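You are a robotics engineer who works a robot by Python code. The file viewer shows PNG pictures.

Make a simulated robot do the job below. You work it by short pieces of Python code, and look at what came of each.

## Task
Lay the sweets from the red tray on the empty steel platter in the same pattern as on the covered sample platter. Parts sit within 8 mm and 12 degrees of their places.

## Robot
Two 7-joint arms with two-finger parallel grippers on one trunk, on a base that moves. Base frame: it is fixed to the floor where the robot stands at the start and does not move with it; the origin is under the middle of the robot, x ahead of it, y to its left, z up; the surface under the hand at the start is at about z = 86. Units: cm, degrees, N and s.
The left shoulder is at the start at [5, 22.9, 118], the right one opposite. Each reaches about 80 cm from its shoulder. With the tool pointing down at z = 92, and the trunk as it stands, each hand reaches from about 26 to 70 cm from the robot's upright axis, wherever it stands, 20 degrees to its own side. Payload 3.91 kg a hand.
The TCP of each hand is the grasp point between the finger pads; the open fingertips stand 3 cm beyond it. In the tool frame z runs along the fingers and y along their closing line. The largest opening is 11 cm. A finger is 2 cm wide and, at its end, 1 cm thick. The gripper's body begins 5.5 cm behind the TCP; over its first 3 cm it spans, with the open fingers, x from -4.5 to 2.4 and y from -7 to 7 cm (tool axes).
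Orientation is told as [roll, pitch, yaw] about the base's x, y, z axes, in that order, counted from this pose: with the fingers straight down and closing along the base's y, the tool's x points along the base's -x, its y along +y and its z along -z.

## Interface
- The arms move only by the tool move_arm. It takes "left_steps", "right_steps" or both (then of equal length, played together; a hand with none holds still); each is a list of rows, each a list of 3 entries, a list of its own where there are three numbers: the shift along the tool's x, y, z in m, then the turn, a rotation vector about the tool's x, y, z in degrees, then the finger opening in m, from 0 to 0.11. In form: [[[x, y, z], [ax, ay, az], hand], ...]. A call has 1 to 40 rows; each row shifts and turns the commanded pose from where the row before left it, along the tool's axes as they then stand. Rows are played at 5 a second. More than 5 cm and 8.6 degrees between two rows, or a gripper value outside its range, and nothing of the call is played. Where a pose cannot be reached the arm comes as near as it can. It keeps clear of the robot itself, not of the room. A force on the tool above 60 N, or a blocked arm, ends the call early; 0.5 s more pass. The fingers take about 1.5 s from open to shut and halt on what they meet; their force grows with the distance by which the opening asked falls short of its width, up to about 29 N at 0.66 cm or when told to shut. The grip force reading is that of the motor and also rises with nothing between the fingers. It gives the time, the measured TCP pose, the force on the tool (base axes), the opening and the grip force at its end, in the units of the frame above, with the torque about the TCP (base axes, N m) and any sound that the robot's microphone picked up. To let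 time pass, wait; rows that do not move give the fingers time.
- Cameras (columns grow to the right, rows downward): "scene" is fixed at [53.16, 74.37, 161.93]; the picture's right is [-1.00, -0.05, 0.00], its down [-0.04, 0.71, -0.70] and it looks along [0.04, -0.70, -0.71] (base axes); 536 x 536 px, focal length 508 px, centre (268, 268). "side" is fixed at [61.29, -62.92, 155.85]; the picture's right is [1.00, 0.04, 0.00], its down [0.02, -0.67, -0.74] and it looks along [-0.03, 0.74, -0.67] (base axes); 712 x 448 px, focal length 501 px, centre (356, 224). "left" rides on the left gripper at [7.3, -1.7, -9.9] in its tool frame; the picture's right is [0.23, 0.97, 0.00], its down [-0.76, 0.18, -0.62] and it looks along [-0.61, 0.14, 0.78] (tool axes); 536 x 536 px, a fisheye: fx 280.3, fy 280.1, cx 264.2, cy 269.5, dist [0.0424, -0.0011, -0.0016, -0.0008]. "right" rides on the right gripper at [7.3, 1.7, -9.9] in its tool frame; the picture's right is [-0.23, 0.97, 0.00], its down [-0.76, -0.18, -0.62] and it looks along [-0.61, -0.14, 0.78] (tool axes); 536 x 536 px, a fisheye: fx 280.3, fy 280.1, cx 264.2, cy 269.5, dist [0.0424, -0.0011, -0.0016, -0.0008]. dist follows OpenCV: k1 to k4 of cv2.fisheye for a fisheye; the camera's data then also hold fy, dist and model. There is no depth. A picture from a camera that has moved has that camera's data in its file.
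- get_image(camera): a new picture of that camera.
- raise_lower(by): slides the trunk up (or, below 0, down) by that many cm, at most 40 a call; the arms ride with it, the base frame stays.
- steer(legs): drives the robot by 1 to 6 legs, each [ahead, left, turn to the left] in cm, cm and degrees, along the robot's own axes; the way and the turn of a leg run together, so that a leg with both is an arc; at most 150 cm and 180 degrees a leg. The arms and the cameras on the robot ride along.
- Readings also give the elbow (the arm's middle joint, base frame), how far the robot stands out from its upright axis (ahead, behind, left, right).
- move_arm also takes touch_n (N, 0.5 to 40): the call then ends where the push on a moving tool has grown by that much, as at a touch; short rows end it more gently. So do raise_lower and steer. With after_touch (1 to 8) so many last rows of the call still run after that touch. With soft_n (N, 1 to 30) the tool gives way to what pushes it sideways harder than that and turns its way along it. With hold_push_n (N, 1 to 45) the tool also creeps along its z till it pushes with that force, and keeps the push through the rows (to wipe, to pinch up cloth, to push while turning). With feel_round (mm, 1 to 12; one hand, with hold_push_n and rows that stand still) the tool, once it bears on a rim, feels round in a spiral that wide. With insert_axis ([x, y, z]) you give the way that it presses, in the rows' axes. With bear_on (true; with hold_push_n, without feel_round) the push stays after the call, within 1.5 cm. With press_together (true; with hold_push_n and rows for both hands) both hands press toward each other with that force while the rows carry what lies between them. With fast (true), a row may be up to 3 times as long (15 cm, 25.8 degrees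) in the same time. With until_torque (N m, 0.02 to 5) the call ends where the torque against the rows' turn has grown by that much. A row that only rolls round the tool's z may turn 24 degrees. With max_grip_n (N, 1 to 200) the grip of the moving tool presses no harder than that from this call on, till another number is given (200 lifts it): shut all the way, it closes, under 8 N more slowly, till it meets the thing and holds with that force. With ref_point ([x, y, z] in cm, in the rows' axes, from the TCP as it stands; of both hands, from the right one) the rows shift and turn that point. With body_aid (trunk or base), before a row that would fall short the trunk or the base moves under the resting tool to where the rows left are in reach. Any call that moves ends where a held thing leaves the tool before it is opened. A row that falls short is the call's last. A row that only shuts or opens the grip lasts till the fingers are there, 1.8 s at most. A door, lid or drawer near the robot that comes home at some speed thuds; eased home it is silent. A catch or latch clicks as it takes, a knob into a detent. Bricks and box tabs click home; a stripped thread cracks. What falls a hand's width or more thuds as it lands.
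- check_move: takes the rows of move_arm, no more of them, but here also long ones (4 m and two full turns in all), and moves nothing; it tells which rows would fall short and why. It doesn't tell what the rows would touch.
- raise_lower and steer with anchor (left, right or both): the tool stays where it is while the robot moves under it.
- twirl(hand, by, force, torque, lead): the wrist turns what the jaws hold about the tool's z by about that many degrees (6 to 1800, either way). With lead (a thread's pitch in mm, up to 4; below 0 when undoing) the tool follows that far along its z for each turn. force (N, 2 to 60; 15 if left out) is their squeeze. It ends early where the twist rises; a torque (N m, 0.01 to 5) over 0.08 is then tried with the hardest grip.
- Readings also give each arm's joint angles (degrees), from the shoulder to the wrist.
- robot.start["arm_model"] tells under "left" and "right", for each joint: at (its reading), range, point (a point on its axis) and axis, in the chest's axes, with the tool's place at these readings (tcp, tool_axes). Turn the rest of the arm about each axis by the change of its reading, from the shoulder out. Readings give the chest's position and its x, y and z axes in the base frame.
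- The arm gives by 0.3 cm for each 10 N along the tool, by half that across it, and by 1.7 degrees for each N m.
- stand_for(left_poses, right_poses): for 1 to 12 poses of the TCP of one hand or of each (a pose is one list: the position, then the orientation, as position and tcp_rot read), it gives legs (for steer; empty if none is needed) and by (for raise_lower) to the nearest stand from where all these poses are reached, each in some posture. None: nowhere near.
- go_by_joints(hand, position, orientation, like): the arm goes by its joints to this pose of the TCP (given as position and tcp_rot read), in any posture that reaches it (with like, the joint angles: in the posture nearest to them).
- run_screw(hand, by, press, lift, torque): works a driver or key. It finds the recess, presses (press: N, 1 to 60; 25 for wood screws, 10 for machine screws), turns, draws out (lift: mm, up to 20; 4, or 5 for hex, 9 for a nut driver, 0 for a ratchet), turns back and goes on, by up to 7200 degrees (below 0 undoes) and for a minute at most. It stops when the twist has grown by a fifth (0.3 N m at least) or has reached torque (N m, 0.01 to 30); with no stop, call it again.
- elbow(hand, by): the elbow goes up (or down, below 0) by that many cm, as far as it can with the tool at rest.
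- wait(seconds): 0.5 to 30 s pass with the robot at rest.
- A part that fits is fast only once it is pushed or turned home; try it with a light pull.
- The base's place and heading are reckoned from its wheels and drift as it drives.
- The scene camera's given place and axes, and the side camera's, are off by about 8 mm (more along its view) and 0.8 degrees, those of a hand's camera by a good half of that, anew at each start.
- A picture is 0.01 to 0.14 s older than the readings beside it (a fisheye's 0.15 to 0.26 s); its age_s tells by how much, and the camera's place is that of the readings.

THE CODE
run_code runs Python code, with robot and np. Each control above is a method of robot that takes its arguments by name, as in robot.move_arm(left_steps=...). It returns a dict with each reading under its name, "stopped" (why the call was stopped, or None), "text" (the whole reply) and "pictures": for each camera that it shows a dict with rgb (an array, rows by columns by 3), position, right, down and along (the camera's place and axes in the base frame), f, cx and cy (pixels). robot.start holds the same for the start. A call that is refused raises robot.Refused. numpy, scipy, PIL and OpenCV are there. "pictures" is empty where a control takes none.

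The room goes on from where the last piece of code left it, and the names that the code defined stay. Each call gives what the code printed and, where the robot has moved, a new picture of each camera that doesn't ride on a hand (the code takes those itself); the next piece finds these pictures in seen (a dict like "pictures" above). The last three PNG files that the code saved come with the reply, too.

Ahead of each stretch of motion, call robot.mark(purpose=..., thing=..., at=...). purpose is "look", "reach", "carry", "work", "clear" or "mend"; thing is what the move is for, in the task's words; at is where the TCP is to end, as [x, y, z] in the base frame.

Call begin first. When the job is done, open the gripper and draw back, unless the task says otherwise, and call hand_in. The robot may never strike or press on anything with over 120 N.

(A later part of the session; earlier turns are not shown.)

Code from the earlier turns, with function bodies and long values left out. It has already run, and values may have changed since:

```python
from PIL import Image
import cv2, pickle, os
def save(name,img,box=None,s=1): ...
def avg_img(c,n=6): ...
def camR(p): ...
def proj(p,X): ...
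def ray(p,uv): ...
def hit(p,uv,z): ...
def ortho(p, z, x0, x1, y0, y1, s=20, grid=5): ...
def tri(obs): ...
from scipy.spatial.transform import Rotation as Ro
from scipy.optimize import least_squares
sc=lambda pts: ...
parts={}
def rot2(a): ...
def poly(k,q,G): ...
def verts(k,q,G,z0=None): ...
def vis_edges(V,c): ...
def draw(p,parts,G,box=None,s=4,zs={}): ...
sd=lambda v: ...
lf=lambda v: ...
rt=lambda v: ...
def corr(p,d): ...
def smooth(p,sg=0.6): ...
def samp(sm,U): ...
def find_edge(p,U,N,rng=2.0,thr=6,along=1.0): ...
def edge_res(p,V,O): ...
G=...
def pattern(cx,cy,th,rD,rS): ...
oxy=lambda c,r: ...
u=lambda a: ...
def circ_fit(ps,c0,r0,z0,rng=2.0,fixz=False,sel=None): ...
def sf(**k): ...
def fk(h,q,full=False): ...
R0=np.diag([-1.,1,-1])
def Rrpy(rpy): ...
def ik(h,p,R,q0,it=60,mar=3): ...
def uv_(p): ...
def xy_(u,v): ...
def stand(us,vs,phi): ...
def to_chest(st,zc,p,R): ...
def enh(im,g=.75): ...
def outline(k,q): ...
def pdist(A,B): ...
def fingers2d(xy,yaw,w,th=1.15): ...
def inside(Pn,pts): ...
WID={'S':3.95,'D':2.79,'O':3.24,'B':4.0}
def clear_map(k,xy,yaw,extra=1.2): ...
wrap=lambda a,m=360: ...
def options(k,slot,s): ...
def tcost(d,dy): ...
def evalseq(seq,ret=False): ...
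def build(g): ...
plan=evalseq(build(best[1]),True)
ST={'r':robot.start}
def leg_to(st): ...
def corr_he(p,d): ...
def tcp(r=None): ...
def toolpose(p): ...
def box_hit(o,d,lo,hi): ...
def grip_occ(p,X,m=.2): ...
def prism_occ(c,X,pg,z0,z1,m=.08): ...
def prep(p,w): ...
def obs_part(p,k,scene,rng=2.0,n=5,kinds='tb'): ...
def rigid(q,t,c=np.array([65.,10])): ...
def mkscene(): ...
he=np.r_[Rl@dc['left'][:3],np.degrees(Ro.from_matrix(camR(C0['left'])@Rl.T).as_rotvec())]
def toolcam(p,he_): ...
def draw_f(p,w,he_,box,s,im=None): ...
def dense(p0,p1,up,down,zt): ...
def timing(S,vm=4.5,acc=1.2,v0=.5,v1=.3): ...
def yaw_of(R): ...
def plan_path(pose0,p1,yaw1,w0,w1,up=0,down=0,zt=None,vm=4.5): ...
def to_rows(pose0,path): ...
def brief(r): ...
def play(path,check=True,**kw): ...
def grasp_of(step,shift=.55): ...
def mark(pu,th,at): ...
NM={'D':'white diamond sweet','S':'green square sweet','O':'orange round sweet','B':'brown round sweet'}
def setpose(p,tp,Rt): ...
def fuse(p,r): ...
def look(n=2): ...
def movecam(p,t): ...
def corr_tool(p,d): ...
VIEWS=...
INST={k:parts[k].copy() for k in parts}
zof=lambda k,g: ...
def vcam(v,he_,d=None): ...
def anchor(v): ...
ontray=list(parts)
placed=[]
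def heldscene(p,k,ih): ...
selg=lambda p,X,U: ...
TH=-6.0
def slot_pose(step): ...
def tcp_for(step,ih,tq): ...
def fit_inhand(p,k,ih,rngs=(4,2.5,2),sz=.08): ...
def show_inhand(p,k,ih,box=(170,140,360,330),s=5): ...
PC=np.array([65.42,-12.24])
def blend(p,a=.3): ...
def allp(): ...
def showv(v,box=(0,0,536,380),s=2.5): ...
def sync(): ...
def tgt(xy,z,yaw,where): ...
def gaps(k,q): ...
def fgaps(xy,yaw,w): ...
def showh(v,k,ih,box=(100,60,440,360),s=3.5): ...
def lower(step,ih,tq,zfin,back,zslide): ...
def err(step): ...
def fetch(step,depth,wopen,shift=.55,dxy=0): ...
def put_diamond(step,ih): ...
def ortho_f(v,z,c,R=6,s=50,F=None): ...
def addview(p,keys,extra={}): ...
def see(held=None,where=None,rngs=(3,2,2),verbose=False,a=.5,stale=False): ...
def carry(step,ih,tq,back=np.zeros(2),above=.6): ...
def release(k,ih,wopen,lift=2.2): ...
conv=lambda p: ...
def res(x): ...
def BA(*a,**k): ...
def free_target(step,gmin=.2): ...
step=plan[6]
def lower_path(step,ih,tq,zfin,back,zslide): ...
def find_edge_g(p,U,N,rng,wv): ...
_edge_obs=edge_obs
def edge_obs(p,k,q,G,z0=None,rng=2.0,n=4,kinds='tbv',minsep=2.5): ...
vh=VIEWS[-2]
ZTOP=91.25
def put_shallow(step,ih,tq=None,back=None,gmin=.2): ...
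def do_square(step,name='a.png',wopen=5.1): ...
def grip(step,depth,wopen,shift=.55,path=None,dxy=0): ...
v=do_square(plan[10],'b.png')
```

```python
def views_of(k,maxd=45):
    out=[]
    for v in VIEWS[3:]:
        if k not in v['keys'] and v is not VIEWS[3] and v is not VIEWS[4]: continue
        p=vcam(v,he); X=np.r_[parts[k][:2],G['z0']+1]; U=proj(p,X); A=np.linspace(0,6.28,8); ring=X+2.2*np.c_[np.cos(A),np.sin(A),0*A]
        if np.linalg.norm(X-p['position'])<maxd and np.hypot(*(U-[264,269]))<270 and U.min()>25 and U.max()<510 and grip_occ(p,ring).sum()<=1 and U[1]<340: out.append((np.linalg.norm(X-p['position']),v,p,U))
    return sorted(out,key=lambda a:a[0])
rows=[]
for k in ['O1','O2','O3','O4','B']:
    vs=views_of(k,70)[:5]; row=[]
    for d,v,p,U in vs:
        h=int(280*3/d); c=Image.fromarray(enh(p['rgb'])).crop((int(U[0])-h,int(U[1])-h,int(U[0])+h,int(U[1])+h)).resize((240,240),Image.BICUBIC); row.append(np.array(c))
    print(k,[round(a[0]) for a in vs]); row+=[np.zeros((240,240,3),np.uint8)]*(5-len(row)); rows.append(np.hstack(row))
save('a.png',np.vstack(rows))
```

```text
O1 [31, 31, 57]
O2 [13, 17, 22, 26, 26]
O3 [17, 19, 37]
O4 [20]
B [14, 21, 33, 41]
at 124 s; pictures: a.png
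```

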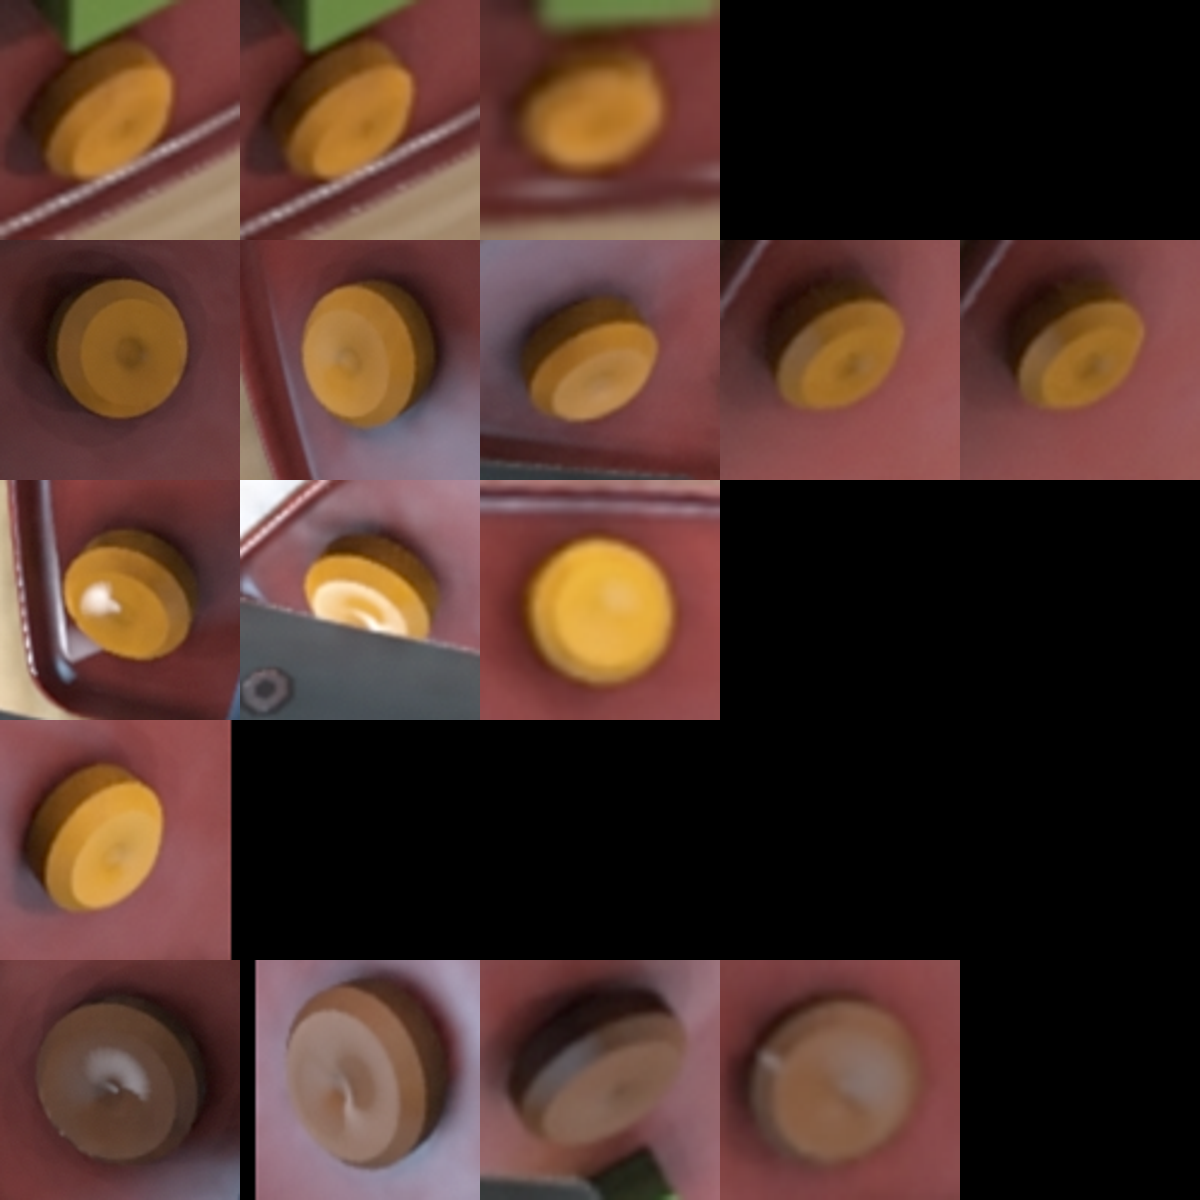

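```python
SH={'O':np.array([1.6,.8,1.2,1.25]),'B':np.array([2.0,.85,1.5,1.35])}  # radius, shoulder height, top radius, height
A48=np.linspace(0,2*np.pi,48,endpoint=False); D24=np.c_[np.cos(A48[::2]),np.sin(A48[::2])]
def rpts(xy,z0,s):
    return np.vstack([np.c_[xy[0]+r*np.cos(A48),xy[1]+r*np.sin(A48),np.full(48,z0+z)] for r,z in ((s[0],.12),(s[0],s[1]),(s[2],s[3]))])
def robs(p,xy,z0,s,rng,wv=np.array([0,1.,-1])):
    X=rpts(xy,z0,s); U=proj(p,X); i=(U@D24.T).argmax(0); M,ok,g=find_edge_g(p,U[i],D24,rng,wv)
    if 'tool' in p: ok&=~grip_occ(p,X[i],.12)
    return M[ok],D24[ok]
def rres(p,xy,z0,s,o): return (proj(p,rpts(xy,z0,s))@o[1].T).max(0)-(o[0]*o[1]).sum(1)
RK=['O1','O2','O3','O4','B']; RV={k:[a[2] for a in views_of(k,45)[:5]]+[vcam(VIEWS[0],he),vcam(VIEWS[1],he)] for k in RK}
x=np.r_[SH['O'],SH['B'],np.concatenate([parts[k][:2] for k in RK])]; x0=x.copy()
sh_=lambda x,k:x[:4] if k[0]=='O' else x[4:8]
for rng in (8,5,3,2):
    ob=[(k,j,p,robs(p,x[8+2*j:10+2*j],G['z0'],sh_(x,k),rng if 'tool' in p else min(rng,3))) for j,k in enumerate(RK) for p in RV[k]]
    s=least_squares(lambda x:np.concatenate([rres(p,x[8+2*j:10+2*j],G['z0'],sh_(x,k),o)/.6 for k,j,p,o in ob if len(o[0])]+[(x[:8]-x0[:8])/.15]),x,loss='cauchy'); x=s.x
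print(x[:8].round(2),(x-x0)[8:].round(2),np.median(np.abs(s.fun))*.6)
SH['O'],SH['B']=x[:4].copy(),x[4:8].copy(); G.update(rO=x[0],hO=x[3],rB=x[4],hB=x[7])
for j,k in enumerate(RK): parts[k][:2]=x[8+2*j:10+2*j]; INST[k]=parts[k].copy()
def draw_round(p,xy,z0,s,size=240,h=None):
    U=proj(p,np.r_[xy,z0+.6]); d=np.linalg.norm(np.r_[xy,z0]-p['position']); h=h or int(p['f']*3/d); b=np.array([int(U[0])-h,int(U[1])-h]); sc_=size/(2*h)
    im=np.array(Image.fromarray(enh(p['rgb'])).crop((*b,*(b+2*h))).resize((size,size),Image.BICUBIC))
    for ring in rpts(xy,z0,s).reshape(3,48,3): cv2.polylines(im,[np.round(((proj(p,ring)+.5-b)*sc_-.5)*16).astype(np.int32)],True,(0,255,255),1,cv2.LINE_AA,4)
    return im
save('a.png',np.vstack([np.hstack([draw_round(p,parts[k][:2],G['z0'],SH[k[0]]) for p in (RV[k][:2]+RV[k][-2:]+RV[k])[:4]]) for k in RK]))
vv=views_of('O3'); F=fingers2d(parts['O3'][:2],-6,4.2,1.05)
save('b.png',np.hstack([ortho_f(vv[0][1],G['z0']+.3,parts['O3'][:2],F=F),ortho_f(VIEWS[3],87.6,parts['O3'][:2],F=F)]))
```

```text
[1.53 1.1  1.22 1.41 2.01 1.16 1.54 1.51] [-0.44 -0.34 -0.17 -0.19  0.13 -0.04 -0.26 -0.45 -0.08 -0.25] 0.32724410848298646
at 124 s; pictures: a.png, b.png
```

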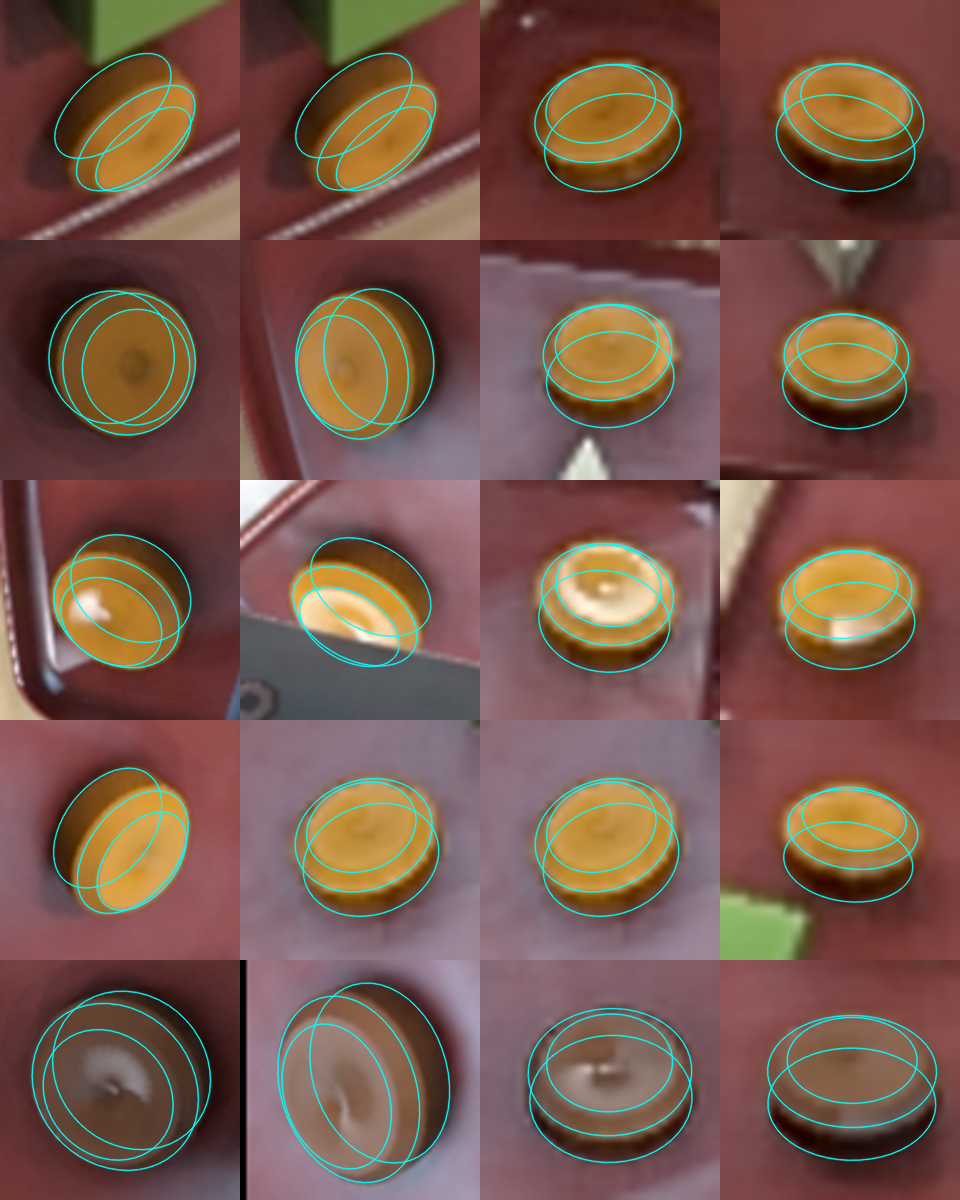

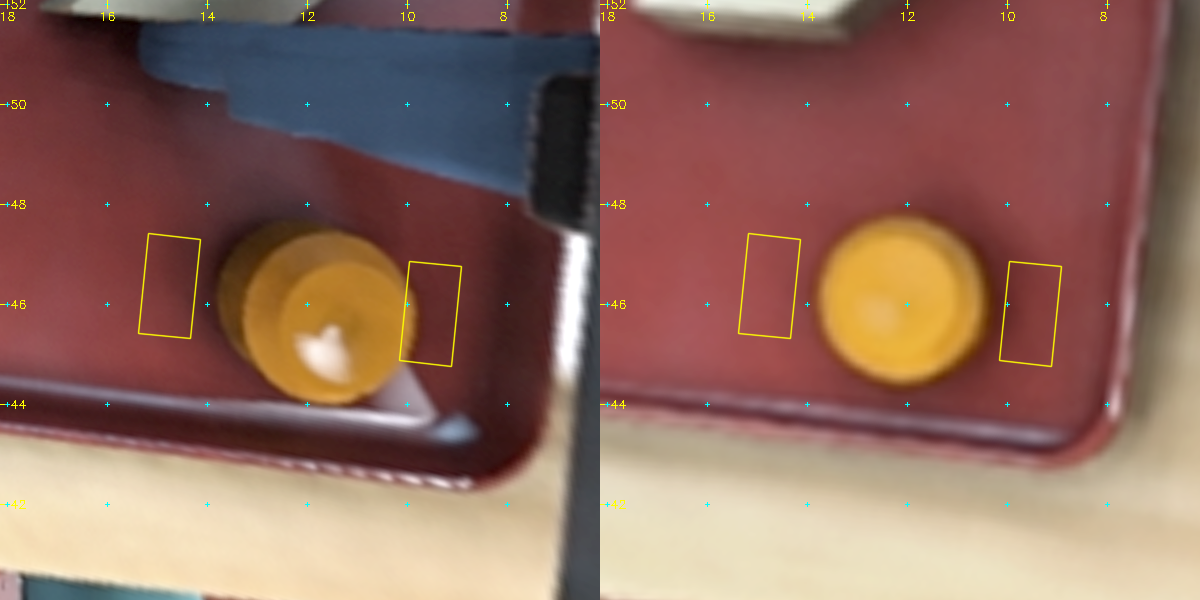

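```python
WID.update(O=3.06,B=4.0,S=3.9)
def fit_round(p,k,xy,z0,prior=.3,rngs=(6,3,2),wv=np.array([0,1.,-1])):
    x=np.array(xy,float)
    for rng in rngs:
        o=robs(p,x,z0,SH[k[0]],rng,wv)
        x=least_squares(lambda y:np.r_[rres(p,y,z0,SH[k[0]],o)/.6,(y-xy)/prior],x,loss='cauchy').x
    return x,len(o[0])
WO=np.array([.5,.2,-.7])
def round_target(step): return np.r_[PC+(7.15*u(TH+45*step[1]) if step[0][0]=='O' else 0),0]
def fetch_round(step,wopen,depth=.38):
    k=step[0]; ih,v=fetch(step,depth,wopen); assert abs(ST['r']['left_grip_width']-WID[k[0]])<.35
    q=corr_he(setpose(v['p'],np.zeros(3),R0),he); x,n=fit_round(q,k,ih[:2],ih[3],np.array([.3,.05])); print('  in hand',ih.round(2),x.round(2),n); ih[:2]=x
    return ih,v,draw_round(q,x,ih[3],SH[k[0]],400)
def put_round(step,ih):
    k=step[0]; tq=round_target(step); yaw=step[4]; xy=tq[:2]-rot2(yaw)@ih[:2]; zf=ZTOP-3-ih[3]
    mark('carry',NM[k[0]],[*xy,zf])
    path=plan_path(ST['cmd'],np.r_[xy,zf+.9],yaw,0,0,up=1.8,down=.5,zt=zf+4.5); play(path+path[-1:]*2)
    v=see((k,ih),'pl',a=.6); q=corr_he(setpose(v['p'],np.zeros(3),R0),he)
    x,n=fit_round(q,k,ih[:2],ih[3],np.array([.1,.05]),(3,2),WO if k[0]=='O' else np.array([1,-1.,0])); print('  in hand',x.round(2),n); assert abs(ST['r']['left_grip_width']-WID[k[0]])<.35
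    ih=np.r_[(x+ih[:2])/2,ih[2:]]; xy=tq[:2]-rot2(yaw)@ih[:2]
    p0,Ra=ST['cmd']; H=p0[2]-zf+.05; Rb=Rrpy([0,0,yaw]); rv=Ro.from_matrix(Ra.T@Rb).as_rotvec()
    path=[(np.r_[p0[:2]+min(1,s/.5)*(xy-p0[:2]),p0[2]-s],Ra@Ro.from_rotvec(rv*min(1,s/.5)).as_matrix(),0) for s in timing(H,.35,.12,.25,.06)]
    r=play(path,touch_n=1.5)
    if r['stopped']:
        assert tcp(r)[0][2]-zf<.3; ST['cmd']=(np.r_[xy,tcp(r)[0][2]],Rb)
    p,R=ST['cmd']; w=WID[k[0]]+.8; mark('clear',NM[k[0]],p+[0,0,2]); play([(p,R,w)]+[(p+[0,0,s],R,w) for s in timing(2.0,2)])
    ROUND[k]=tq[:2].copy(); L=look(); v=addview(L,ontray+placed,{o+'r':(np.r_[c,0],G['zp']+G['hS']) for o,c in ROUND.items()}); v['sig']=[.06,.06,.4,.08,.08,.08]; v['d'][2]=-.2
    BA((3,2),reobs=[v],verbose=False); sync(); d=v['d'].copy(); d[2]=0; blend(corr_tool(L,d),.4)
    x,n=fit_round(vcam(v,he),k,tq[:2],G['zp']+G['hS'],.5,(5,3,2),WO if k[0]=='O' else np.array([1,-1.,0])); ROUND[k]=x; print('  placed',k,'error',(x-tq[:2]).round(2),n)
    return v,draw_round(vcam(v,he),x,G['zp']+G['hS'],SH[k[0]],400)
ROUND={}
_heldscene=heldscene
def heldscene(p,k,ih): return {**_heldscene(p,k,ih),**{o+'r':(np.r_[c,0],G['zp']+G['hS']) for o,c in ROUND.items()}}
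step=('O3',4,0,-6.,-6.)
ih,v,im1=fetch_round(step,4.1)
v,im2=put_round(step,ih); save('a.png',np.hstack([im1,im2])); save('b.png',showv(v,(60,20,500,350),2.5))
```

```text
t 127.2 pos [46.39, 12.36, 90.01] rot [-0.3, -0.2, -6.2] F [-0.3, 0.6, -0.9] w 4.07 gf 0.0 q [63.8, 85.9, -86.0, 138.0, 71.9, -76.5, 73.6] stop None []
  before closing [0.25 0.19 0.07]
t 128.4 pos [46.27, 12.13, 89.76] rot [0.0, -0.1, -5.9] F [1.0, -0.4, 0.4] w 3.08 gf 7.9 q [63.7, 85.1, -86.0, 138.2, 71.5, -77.1, 74.6] stop None []
  see: nothing to fit [ 0.14 -0.05 -0.05]
  in hand [ 0.    0.    0.   -3.33] [-0.09 -0.02] 16
t 131.3 pos [58.3, -11.64, 92.37] rot [0.0, -0.1, -6.0] F [0.1, -0.9, -0.2] w 3.07 gf 8.1 q [77.8, 34.8, -84.9, 93.1, 79.8, -88.8, 77.4] stop None []
  see: actual-cmd [-0.08 -0.21 -0.07] d [ 0.02 -0.   -0.06  0.05  0.02 -0.03] res 0.22 95 z0 86.49 zp 86.41
  in hand [-0.11  0.01] 13
t 133.0 pos [58.25, -11.41, 91.55] rot [0.0, -0.1, -5.9] F [1.0, 0.0, 0.8] w 3.07 gf 8.6 q [76.9, 35.1, -85.1, 93.1, 79.1, -88.0, 77.3] stop stopped in row 5 (left hand): the force on the tool changed by as much as was asked; the commanded pose now lies on the row's line, as far along as the tool got []
t 134.4 pos [58.38, -11.59, 93.64] rot [0.0, 0.5, -6.0] F [-0.4, 0.0, 0.7] w 3.85 gf 0.0 q [78.5, 35.1, -83.7, 93.3, 81.0, -90.3, 77.1] stop None []
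  placed O3 error [-0.02  0.1 ] 21
at 134 s; pictures: scene, side, a.png, b.png
```

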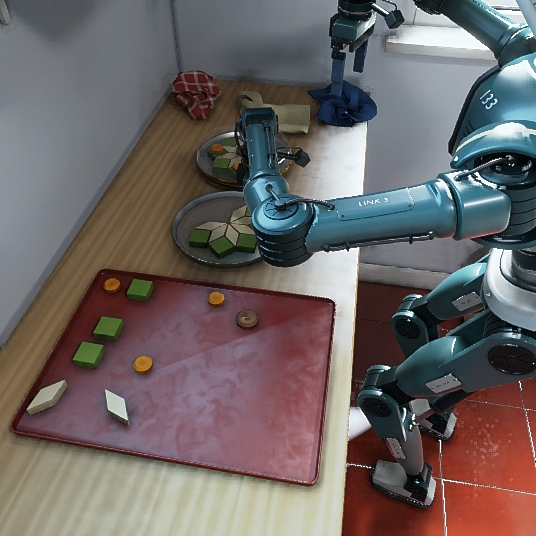

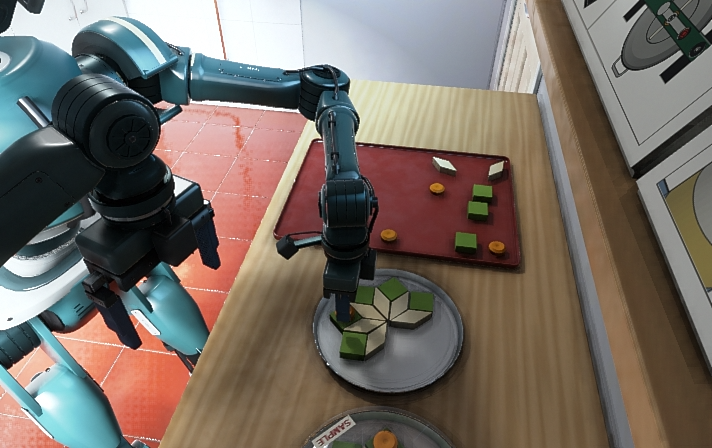

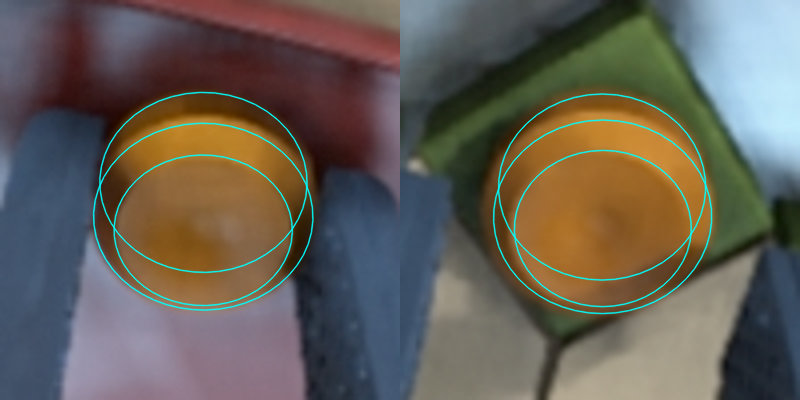

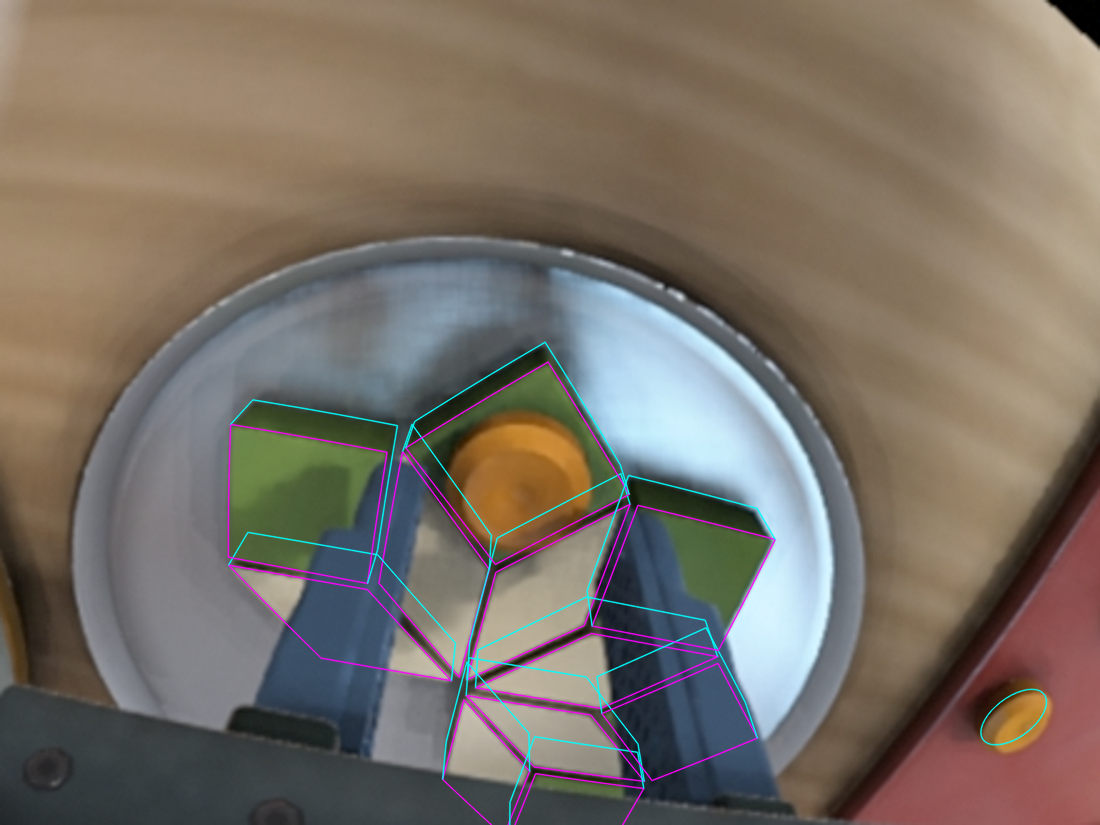

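```python
for k in ['D7','D8','S1','S2','S3','O1','O2','O4','B']: print(k,parts[k].round(2),uv_(parts[k]).round(1))
sf(left_poses=[[*parts['D8'][:2],90.7,0,0,30],[*parts['O1'][:2],89.8,0,0,-15],[66,-19.5,91.4,0,0,-51],[*parts['B'][:2],89.8,0,0,-60]])
sf(left_poses=[[*parts['D8'][:2],90.7,0,0,30]])
c2=vcam(VIEWS[4],he)
for a in [(500,215),(700,90),(300,385)]: print('edge',uv_(hit(c2,np.array(a)/2.5,86.2)).round(1))
def testB(us,vs,phi):
    st,kn=stand(us,vs,phi); print('stand',st.round(1),'knee u',round(kn,1)); out=[]
    T_={k:(parts[k][:2],y) for k,y in (('D7',-24),('D8',30),('S1',-97),('S2',-97),('S3',-98),('O1',-15),('O2',-60),('O4',-45),('B',-60))}
    for i,y in ((0,-51),(6,-51),(7,-96),(2,-45)): T_['p%d'%i]=(PC+7.3*u(TH+45*i),y)
    for k,(p,y) in T_.items():
        pc,Rc=to_chest(st,117.9,[*p,89.8 if k[0] in 'OB' or k=='D7' else 90.7],Rrpy([0,0,y])); q,er=ik('left',pc,Rc,[78,60,-85,80,83,-85,10],200)
        out.append('%s:%.0f e%.0f q2=%.0f q7=%.0f%s'%(k,np.linalg.norm(p-xy_(us,vs)),q[3],q[1],q[6],'' if er<.1 else '(X%.1f)'%er))
    print(' | '.join(out))
testB(-8.5,22,50); testB(-8,22,55)
```

```text
D7 [ 78.56  32.85 -47.23] [36.3 37.3]
D8 [90.18 31.65 53.73] [48.  37.4]
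S1 [80.55  7.79 -7.11] [41.2 12.6]
S2 [84.13 17.45 -6.97] [43.6 22.6]
S3 [85.96 23.28 -7.76] [44.8 28.6]
O1 [86.48  6.71  0.43] [47.2 12.2]
O2 [65.65  9.19  0.43] [26.2 12.3]
O4 [76.34 24.58  0.43] [35.1 28.8]
B [59.29 13.77  0.43] [19.4 16.1]
legs: None
by: None
legs: [[-15.0, 37.5, 0.0], [0.0, 0.0, -60.0]]
by: -10.0
edge [-0.3 24.6]
edge [-0.4 29.7]
edge [-0.1 17.9]
stand [ 10.4  14.4 -56.6] knee u -3.9
D7:47 e83 q2=107 q7=6 | D8:59 e37 q2=82 q7=40 | S1:51 e74 q2=75 q7=-42 | S2:52 e68 q2=83 q7=-56 | S3:54 e62 q2=87 q7=-67 | O1:57 e48 q2=63 q7=27 | O2:36 e113 q2=88 q7=22 | O4:44 e93 q2=102 q7=1 | B:28 e129 q2=99 q7=29 | p0:54 e61 q2=45 q7=22 | p6:53 e64 q2=35 q7=34 | p7:56 e54 q2=36 q7=-21 | p2:44 e94 q2=63 q7=43
stand [ 10.3  16.3 -61.6] knee u -4.6
D7:47 e85 q2=113 q7=7 | D8:58 e40 q2=89 q7=41 | S1:50 e75 q2=80 q7=-41 | S2:52 e70 q2=89 q7=-55 | S3:53 e64 q2=92 q7=-66 | O1:56 e51 q2=69 q7=28 | O2:36 e114 q2=93 q7=23 | O4:44 e94 q2=108 q7=2 | B:28 e130 q2=104 q7=30 | p0:54 e63 q2=50 q7=23 | p6:53 e65 q2=40 q7=35 | p7:55 e56 q2=41 q7=-20 | p2:43 e95 q2=68 q7=44
at 134 s; pictures: scene, side
```

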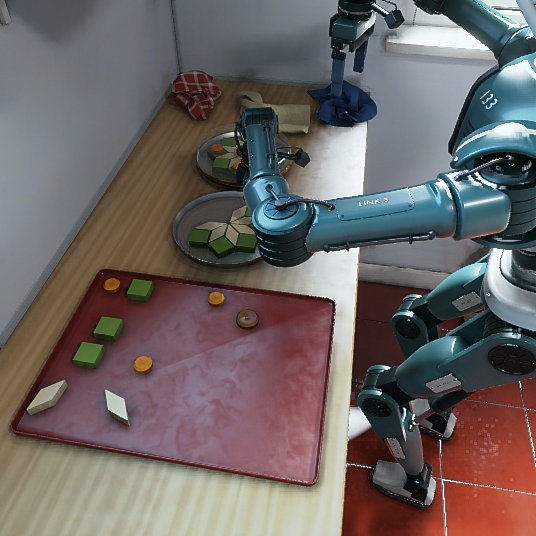

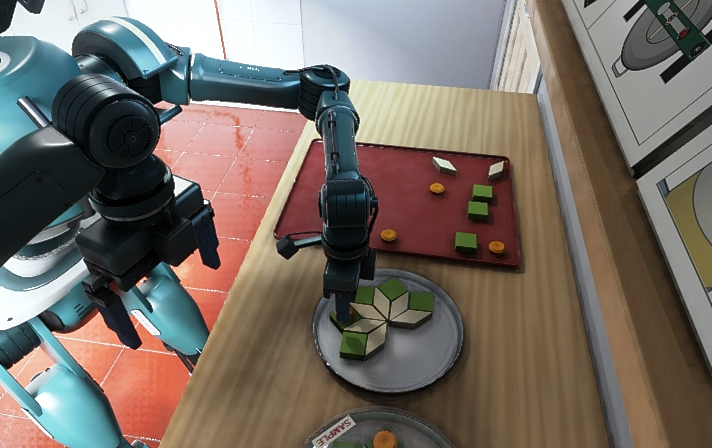

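```python
stB,kn=stand(-8,22,55); leg=leg_to(stB); print(stB,leg)
xy,yaw=grasp_of(plan[12]); mark('reach',NM['D'],[*xy,G['z0']+3.5])
path=plan_path(ST['cmd'],[60,5,99],10,ST['w'],4.0,up=.8); play(path)
before=tcp(); r=robot.steer(legs=[leg]); ST['r']=r; print(r['text'])
LB=look(); ST['cmd']=LB['tool']; p=corr_he(LB,he); p['rgb']=enh(p['rgb'])
save('a.png',draw(p,allp(),G,(0,0,536,380),2.5,{k:zof(k,G) for k in allp()}))
```

```text
[ 10.25956182  16.28014652 -61.6       ] [-12.59940401189933, 16.64129385975247, -35.80000000000001]
t 136.5 pos [59.94, 5.09, 99.04] rot [-0.3, -0.2, 9.8] F [0.8, 0.1, 0.2] w 4.02 gf 0.0 q [81.5, 64.8, -78.8, 109.5, 87.7, -94.1, 79.6] stop None []
clock: 138.4
left_position: [58.37, -4.75, 99.15]
left_tcp_rot: [-0.3, -0.3, -24.4]
left_ft_force: [-0.3, -0.3, 0.2]
left_torque: [-0.01, 0.03, -0.03]
left_grip_width: 4.02
left_finger_force: 0.0
left_joint angles: [81.5, 64.7, -78.9, 109.4, 87.6, -94.2, 79.6]
left_elbow: [63.74, 25.02, 116.08]
right_position: [23.48, -22.66, 115.93]
right_tcp_rot: [0.0, -0.2, -59.7]
right_ft_force: [0.3, 0.1, 0.8]
right_torque: [-0.03, 0.03, 0.01]
right_grip_width: 11.01
right_finger_force: 0.0
right_joint angles: [103.4, 27.7, -74.4, 100.2, -73.7, 108.8, -103.1]
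right_elbow: [-4.15, -29.0, 124.59]
trunk travel left (down, up): [-39.7, 10.6]
robot x, y, heading: [10.32, 16.74, -59.5]
stands out: [48.0, 29.5, 56.7, 42.0]
chest position: [10.37, 16.83, 117.59]
chest axes: [[0.505, -0.8631, 0.0007], [0.8631, 0.505, -0.0006], [0.0001, 0.0009, 1.0]]
at 138 s; pictures: scene, side, a.png
```

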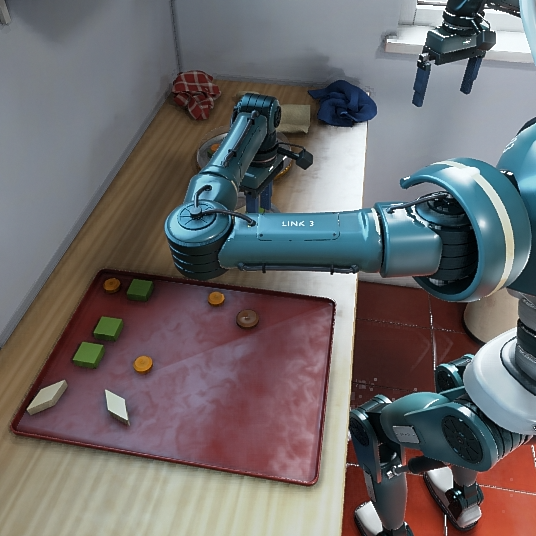

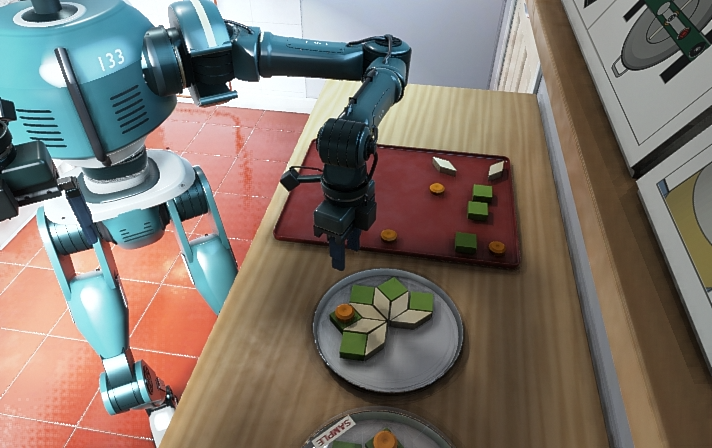

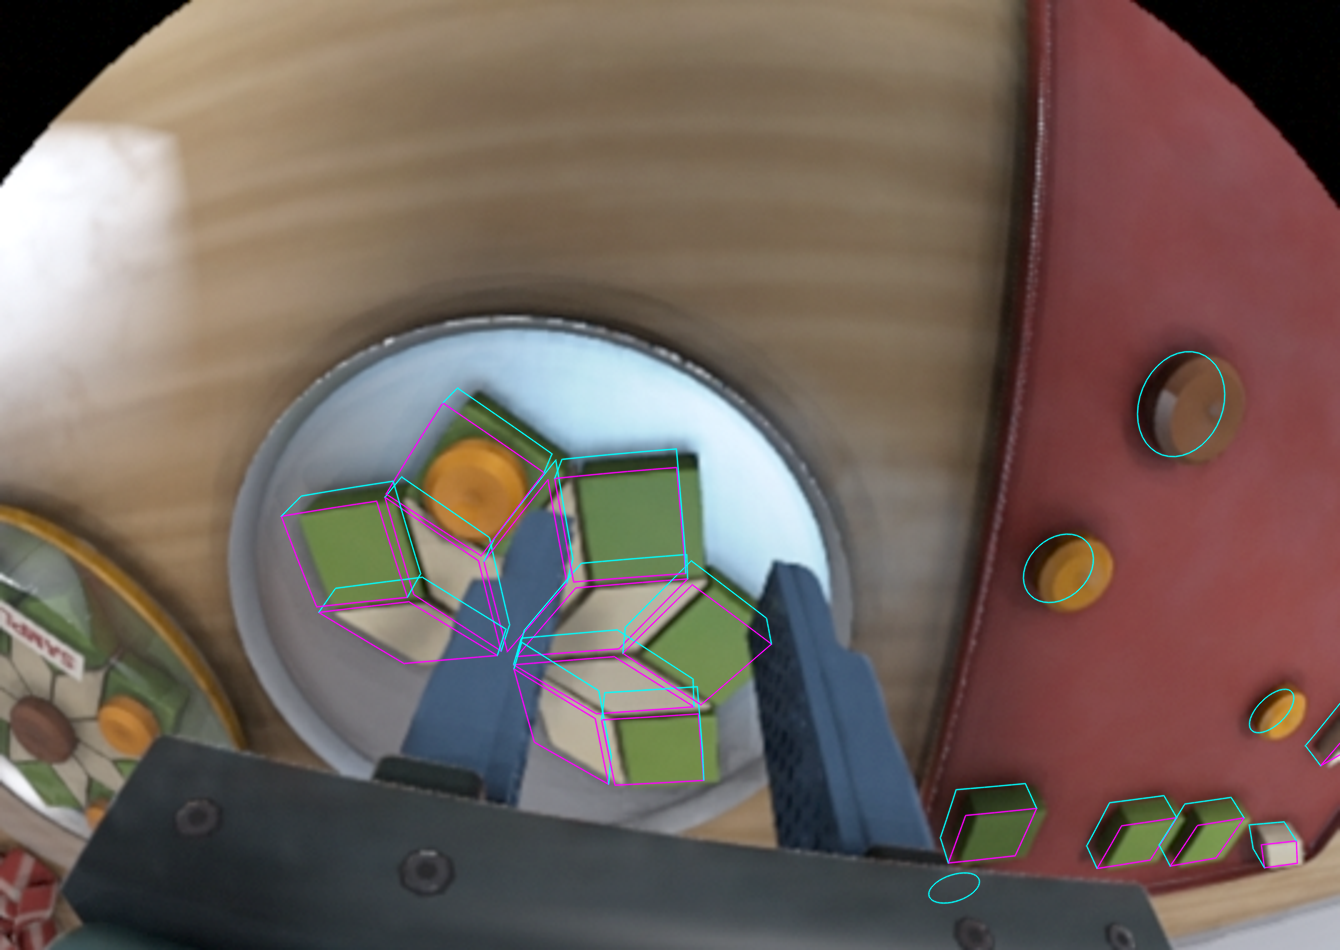

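```python
REG=np.zeros(4)
def reg(pose,t=None):
    t=REG if t is None else t; p,R=pose
    return np.r_[rigid(np.r_[p[:2],0],t)[:2],p[2]+t[3]],Ro.from_euler('z',t[2],degrees=True).as_matrix()@R
def tcp(r=None):
    r=r or ST['r']; return reg((np.array(r['left_position'],float),Rrpy(r['left_tcp_rot'])))
def fuse(p,r):
    a,Ra=reg(toolpose(p)); b,Rb=tcp(r); return setpose(p,(a+b)/2,Ro.from_matrix([Ra,Rb]).mean().as_matrix())
def mark(pu,th,at):
    a=np.r_[rot2(-REG[2])@(np.array(at[:2])-[65,10]-REG[:2])+[65,10],at[2]]; robot.mark(purpose=pu,thing=th,at=[float(round(x,2)) for x in a])
def rscene(): return {**{k:(INST[k],zof(k,G)) for k in ontray+placed},**{o+'r':(np.r_[c,0],G['zp']+G['hS']) for o,c in ROUND.items()}}
def fit_reg(Ls,t,rngs):
    for rng in rngs:
        ob=[]
        for L,scn in Ls:
            p=corr_he(setpose(L,*reg(L['tool'],t)),he); ob.append({k:o for k in scn if k[0] in 'SD' and k[-1]!='h' for o in [obs_part(p,k,scn,rng,kinds='t')] if len(o)})
        def res(t):
            r=[[t[3]/.05]]
            for (L,scn),O in zip(Ls,ob):
                p=corr_he(setpose(L,*reg(L['tool'],t)),he); r+=[edge_res(p,verts(k,scn[k][0],G,scn[k][1]),o)/.5 for k,o in O.items()]
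            return np.concatenate(r)
        s=least_squares(res,t,loss='cauchy'); t=s.x
    print(t.round(2),np.median(np.abs(s.fun))*.5,len(s.fun)); return t
t=fit_reg([(LB,rscene())],np.array([-.05,-.6,0,0]),(6,4,3,2,2))
REG=t.copy(); LBr=setpose(LB,*reg(LB['tool'])); ST['cmd']=LBr['tool']
p=corr_he(LBr,he); p['rgb']=enh(p['rgb']); save('a.png',draw(p,allp(),G,(0,100,536,380),2.5,{k:zof(k,G) for k in allp()}))
step=plan[12]; xy,yaw=grasp_of(step); print(step,xy,yaw)
path=plan_path(ST['cmd'],[*xy,G['z0']+G['hD']+3+1.0],yaw,4.0,4.0,down=.5); play(path+path[-1:]*2)
LC=look(); t2=fit_reg([(LC,rscene())],np.zeros(4),(6,4,3,2,2))
p=corr_he(LC,he); p['rgb']=enh(p['rgb']); save('b.png',draw(p,allp(),G,(0,0,536,380),2.5,{k:zof(k,G) for k in allp()}))
```

```text
[-0.2  -0.68  0.11 -0.04] 0.18421422990050718 216
('D7', 6, 1, np.float64(-24.22752535322912), np.float64(-51.00000000000001)) [79.06395805 32.6201762 ] -24.725374099262403
t 141.9 pos [79.24, 33.25, 92.25] rot [-0.2, 0.1, -24.9] F [-0.2, -0.4, -0.7] w 4.02 gf 0.0 q [72.9, 110.9, -92.2, 84.0, 98.4, -72.7, 6.5] stop None []
[ 0.21 -0.44 -0.79  0.03] 0.20061518586541072 36
at 142 s; pictures: scene, side, a.png, b.png
```

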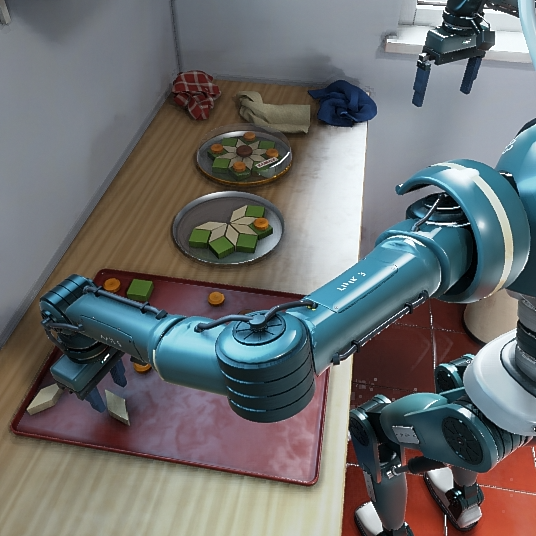

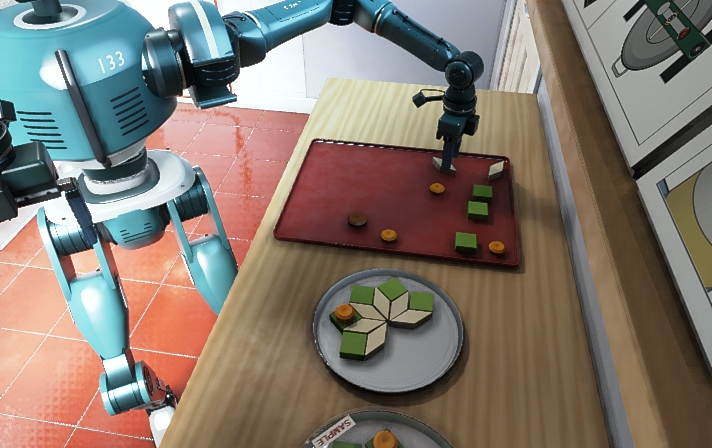

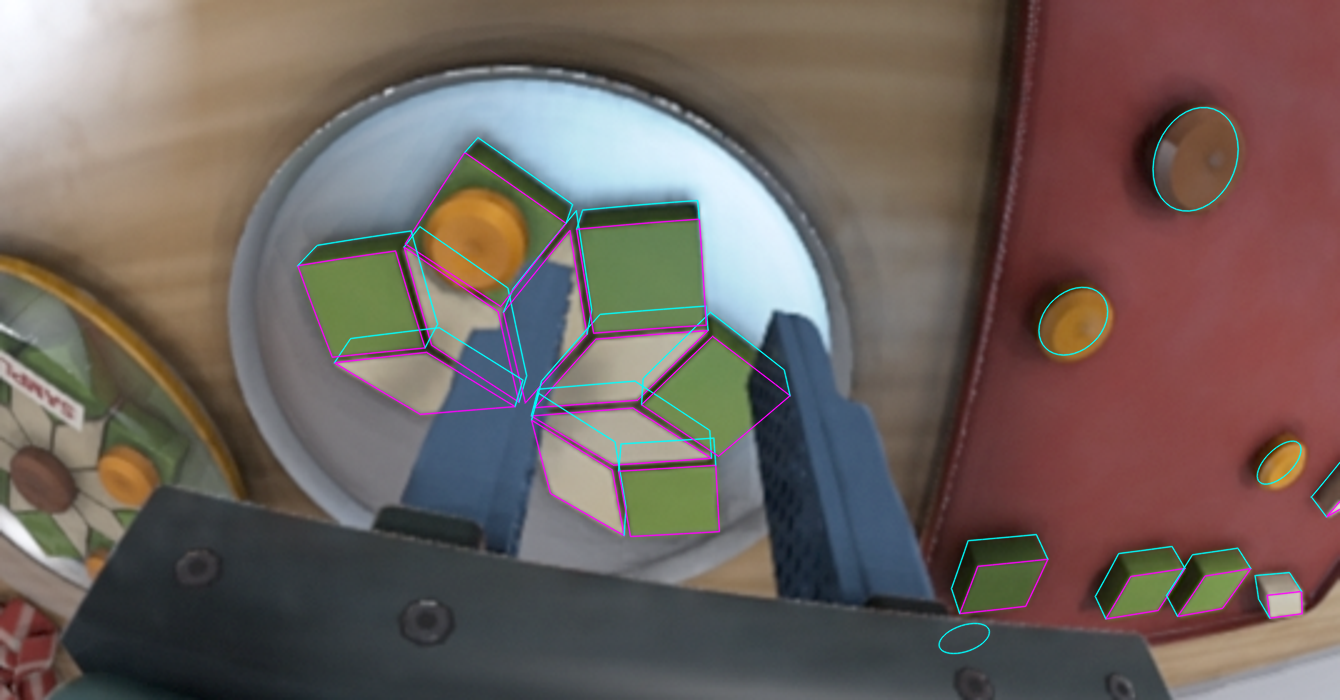

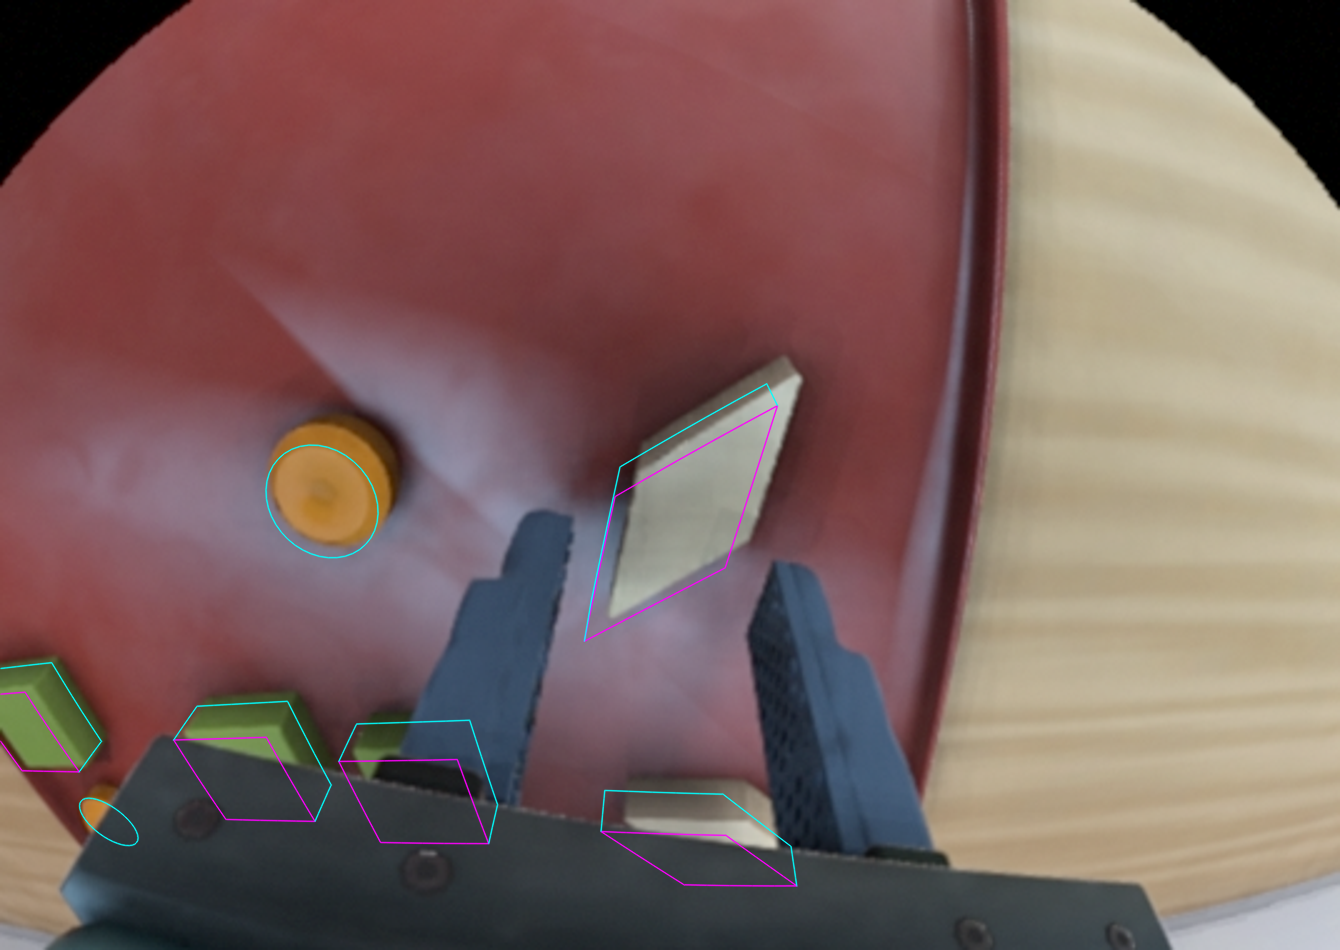

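```python
t2=fit_reg([(LC,rscene())],t2,(4,3,2,2))
def compose(t2,t1):
    return np.r_[rot2(t2[2])@t1[:2]+t2[:2],t1[2]+t2[2],t1[3]+t2[3]]
REG=compose(t2,REG); REG[3]=0; t2[3]=.04; print(REG)
ST['cmd']=reg(ST['cmd'],t2); LC=setpose(LC,*reg(LC['tool'],t2))
def addview(p,keys,extra={}):
    v=dict(p=p,keys=list(keys),sig=[.15,.15,.08,.08,.08,.3],hand=True,d=np.zeros(6),extra=extra,B=True); VIEWS.append(v); return v
v=addview(LC,ontray+placed); BA((3,2),reobs=[v],verbose=False); sync(); print(v['d'].round(2),v['med'],blend(corr_tool(LC,v['d']),.6))
save('a.png',showv(v))
```

```text
[ 0.21 -0.44 -0.79  0.03] 0.19999742587794805 36
[ 0.00612964 -1.11423366 -0.67361399  0.        ]
[-0.01 -0.   -0.    0.01  0.01  0.01] 0.2053418294873095 [-0.03210528 -0.00675851  0.05475136]
at 142 s; pictures: a.png
```

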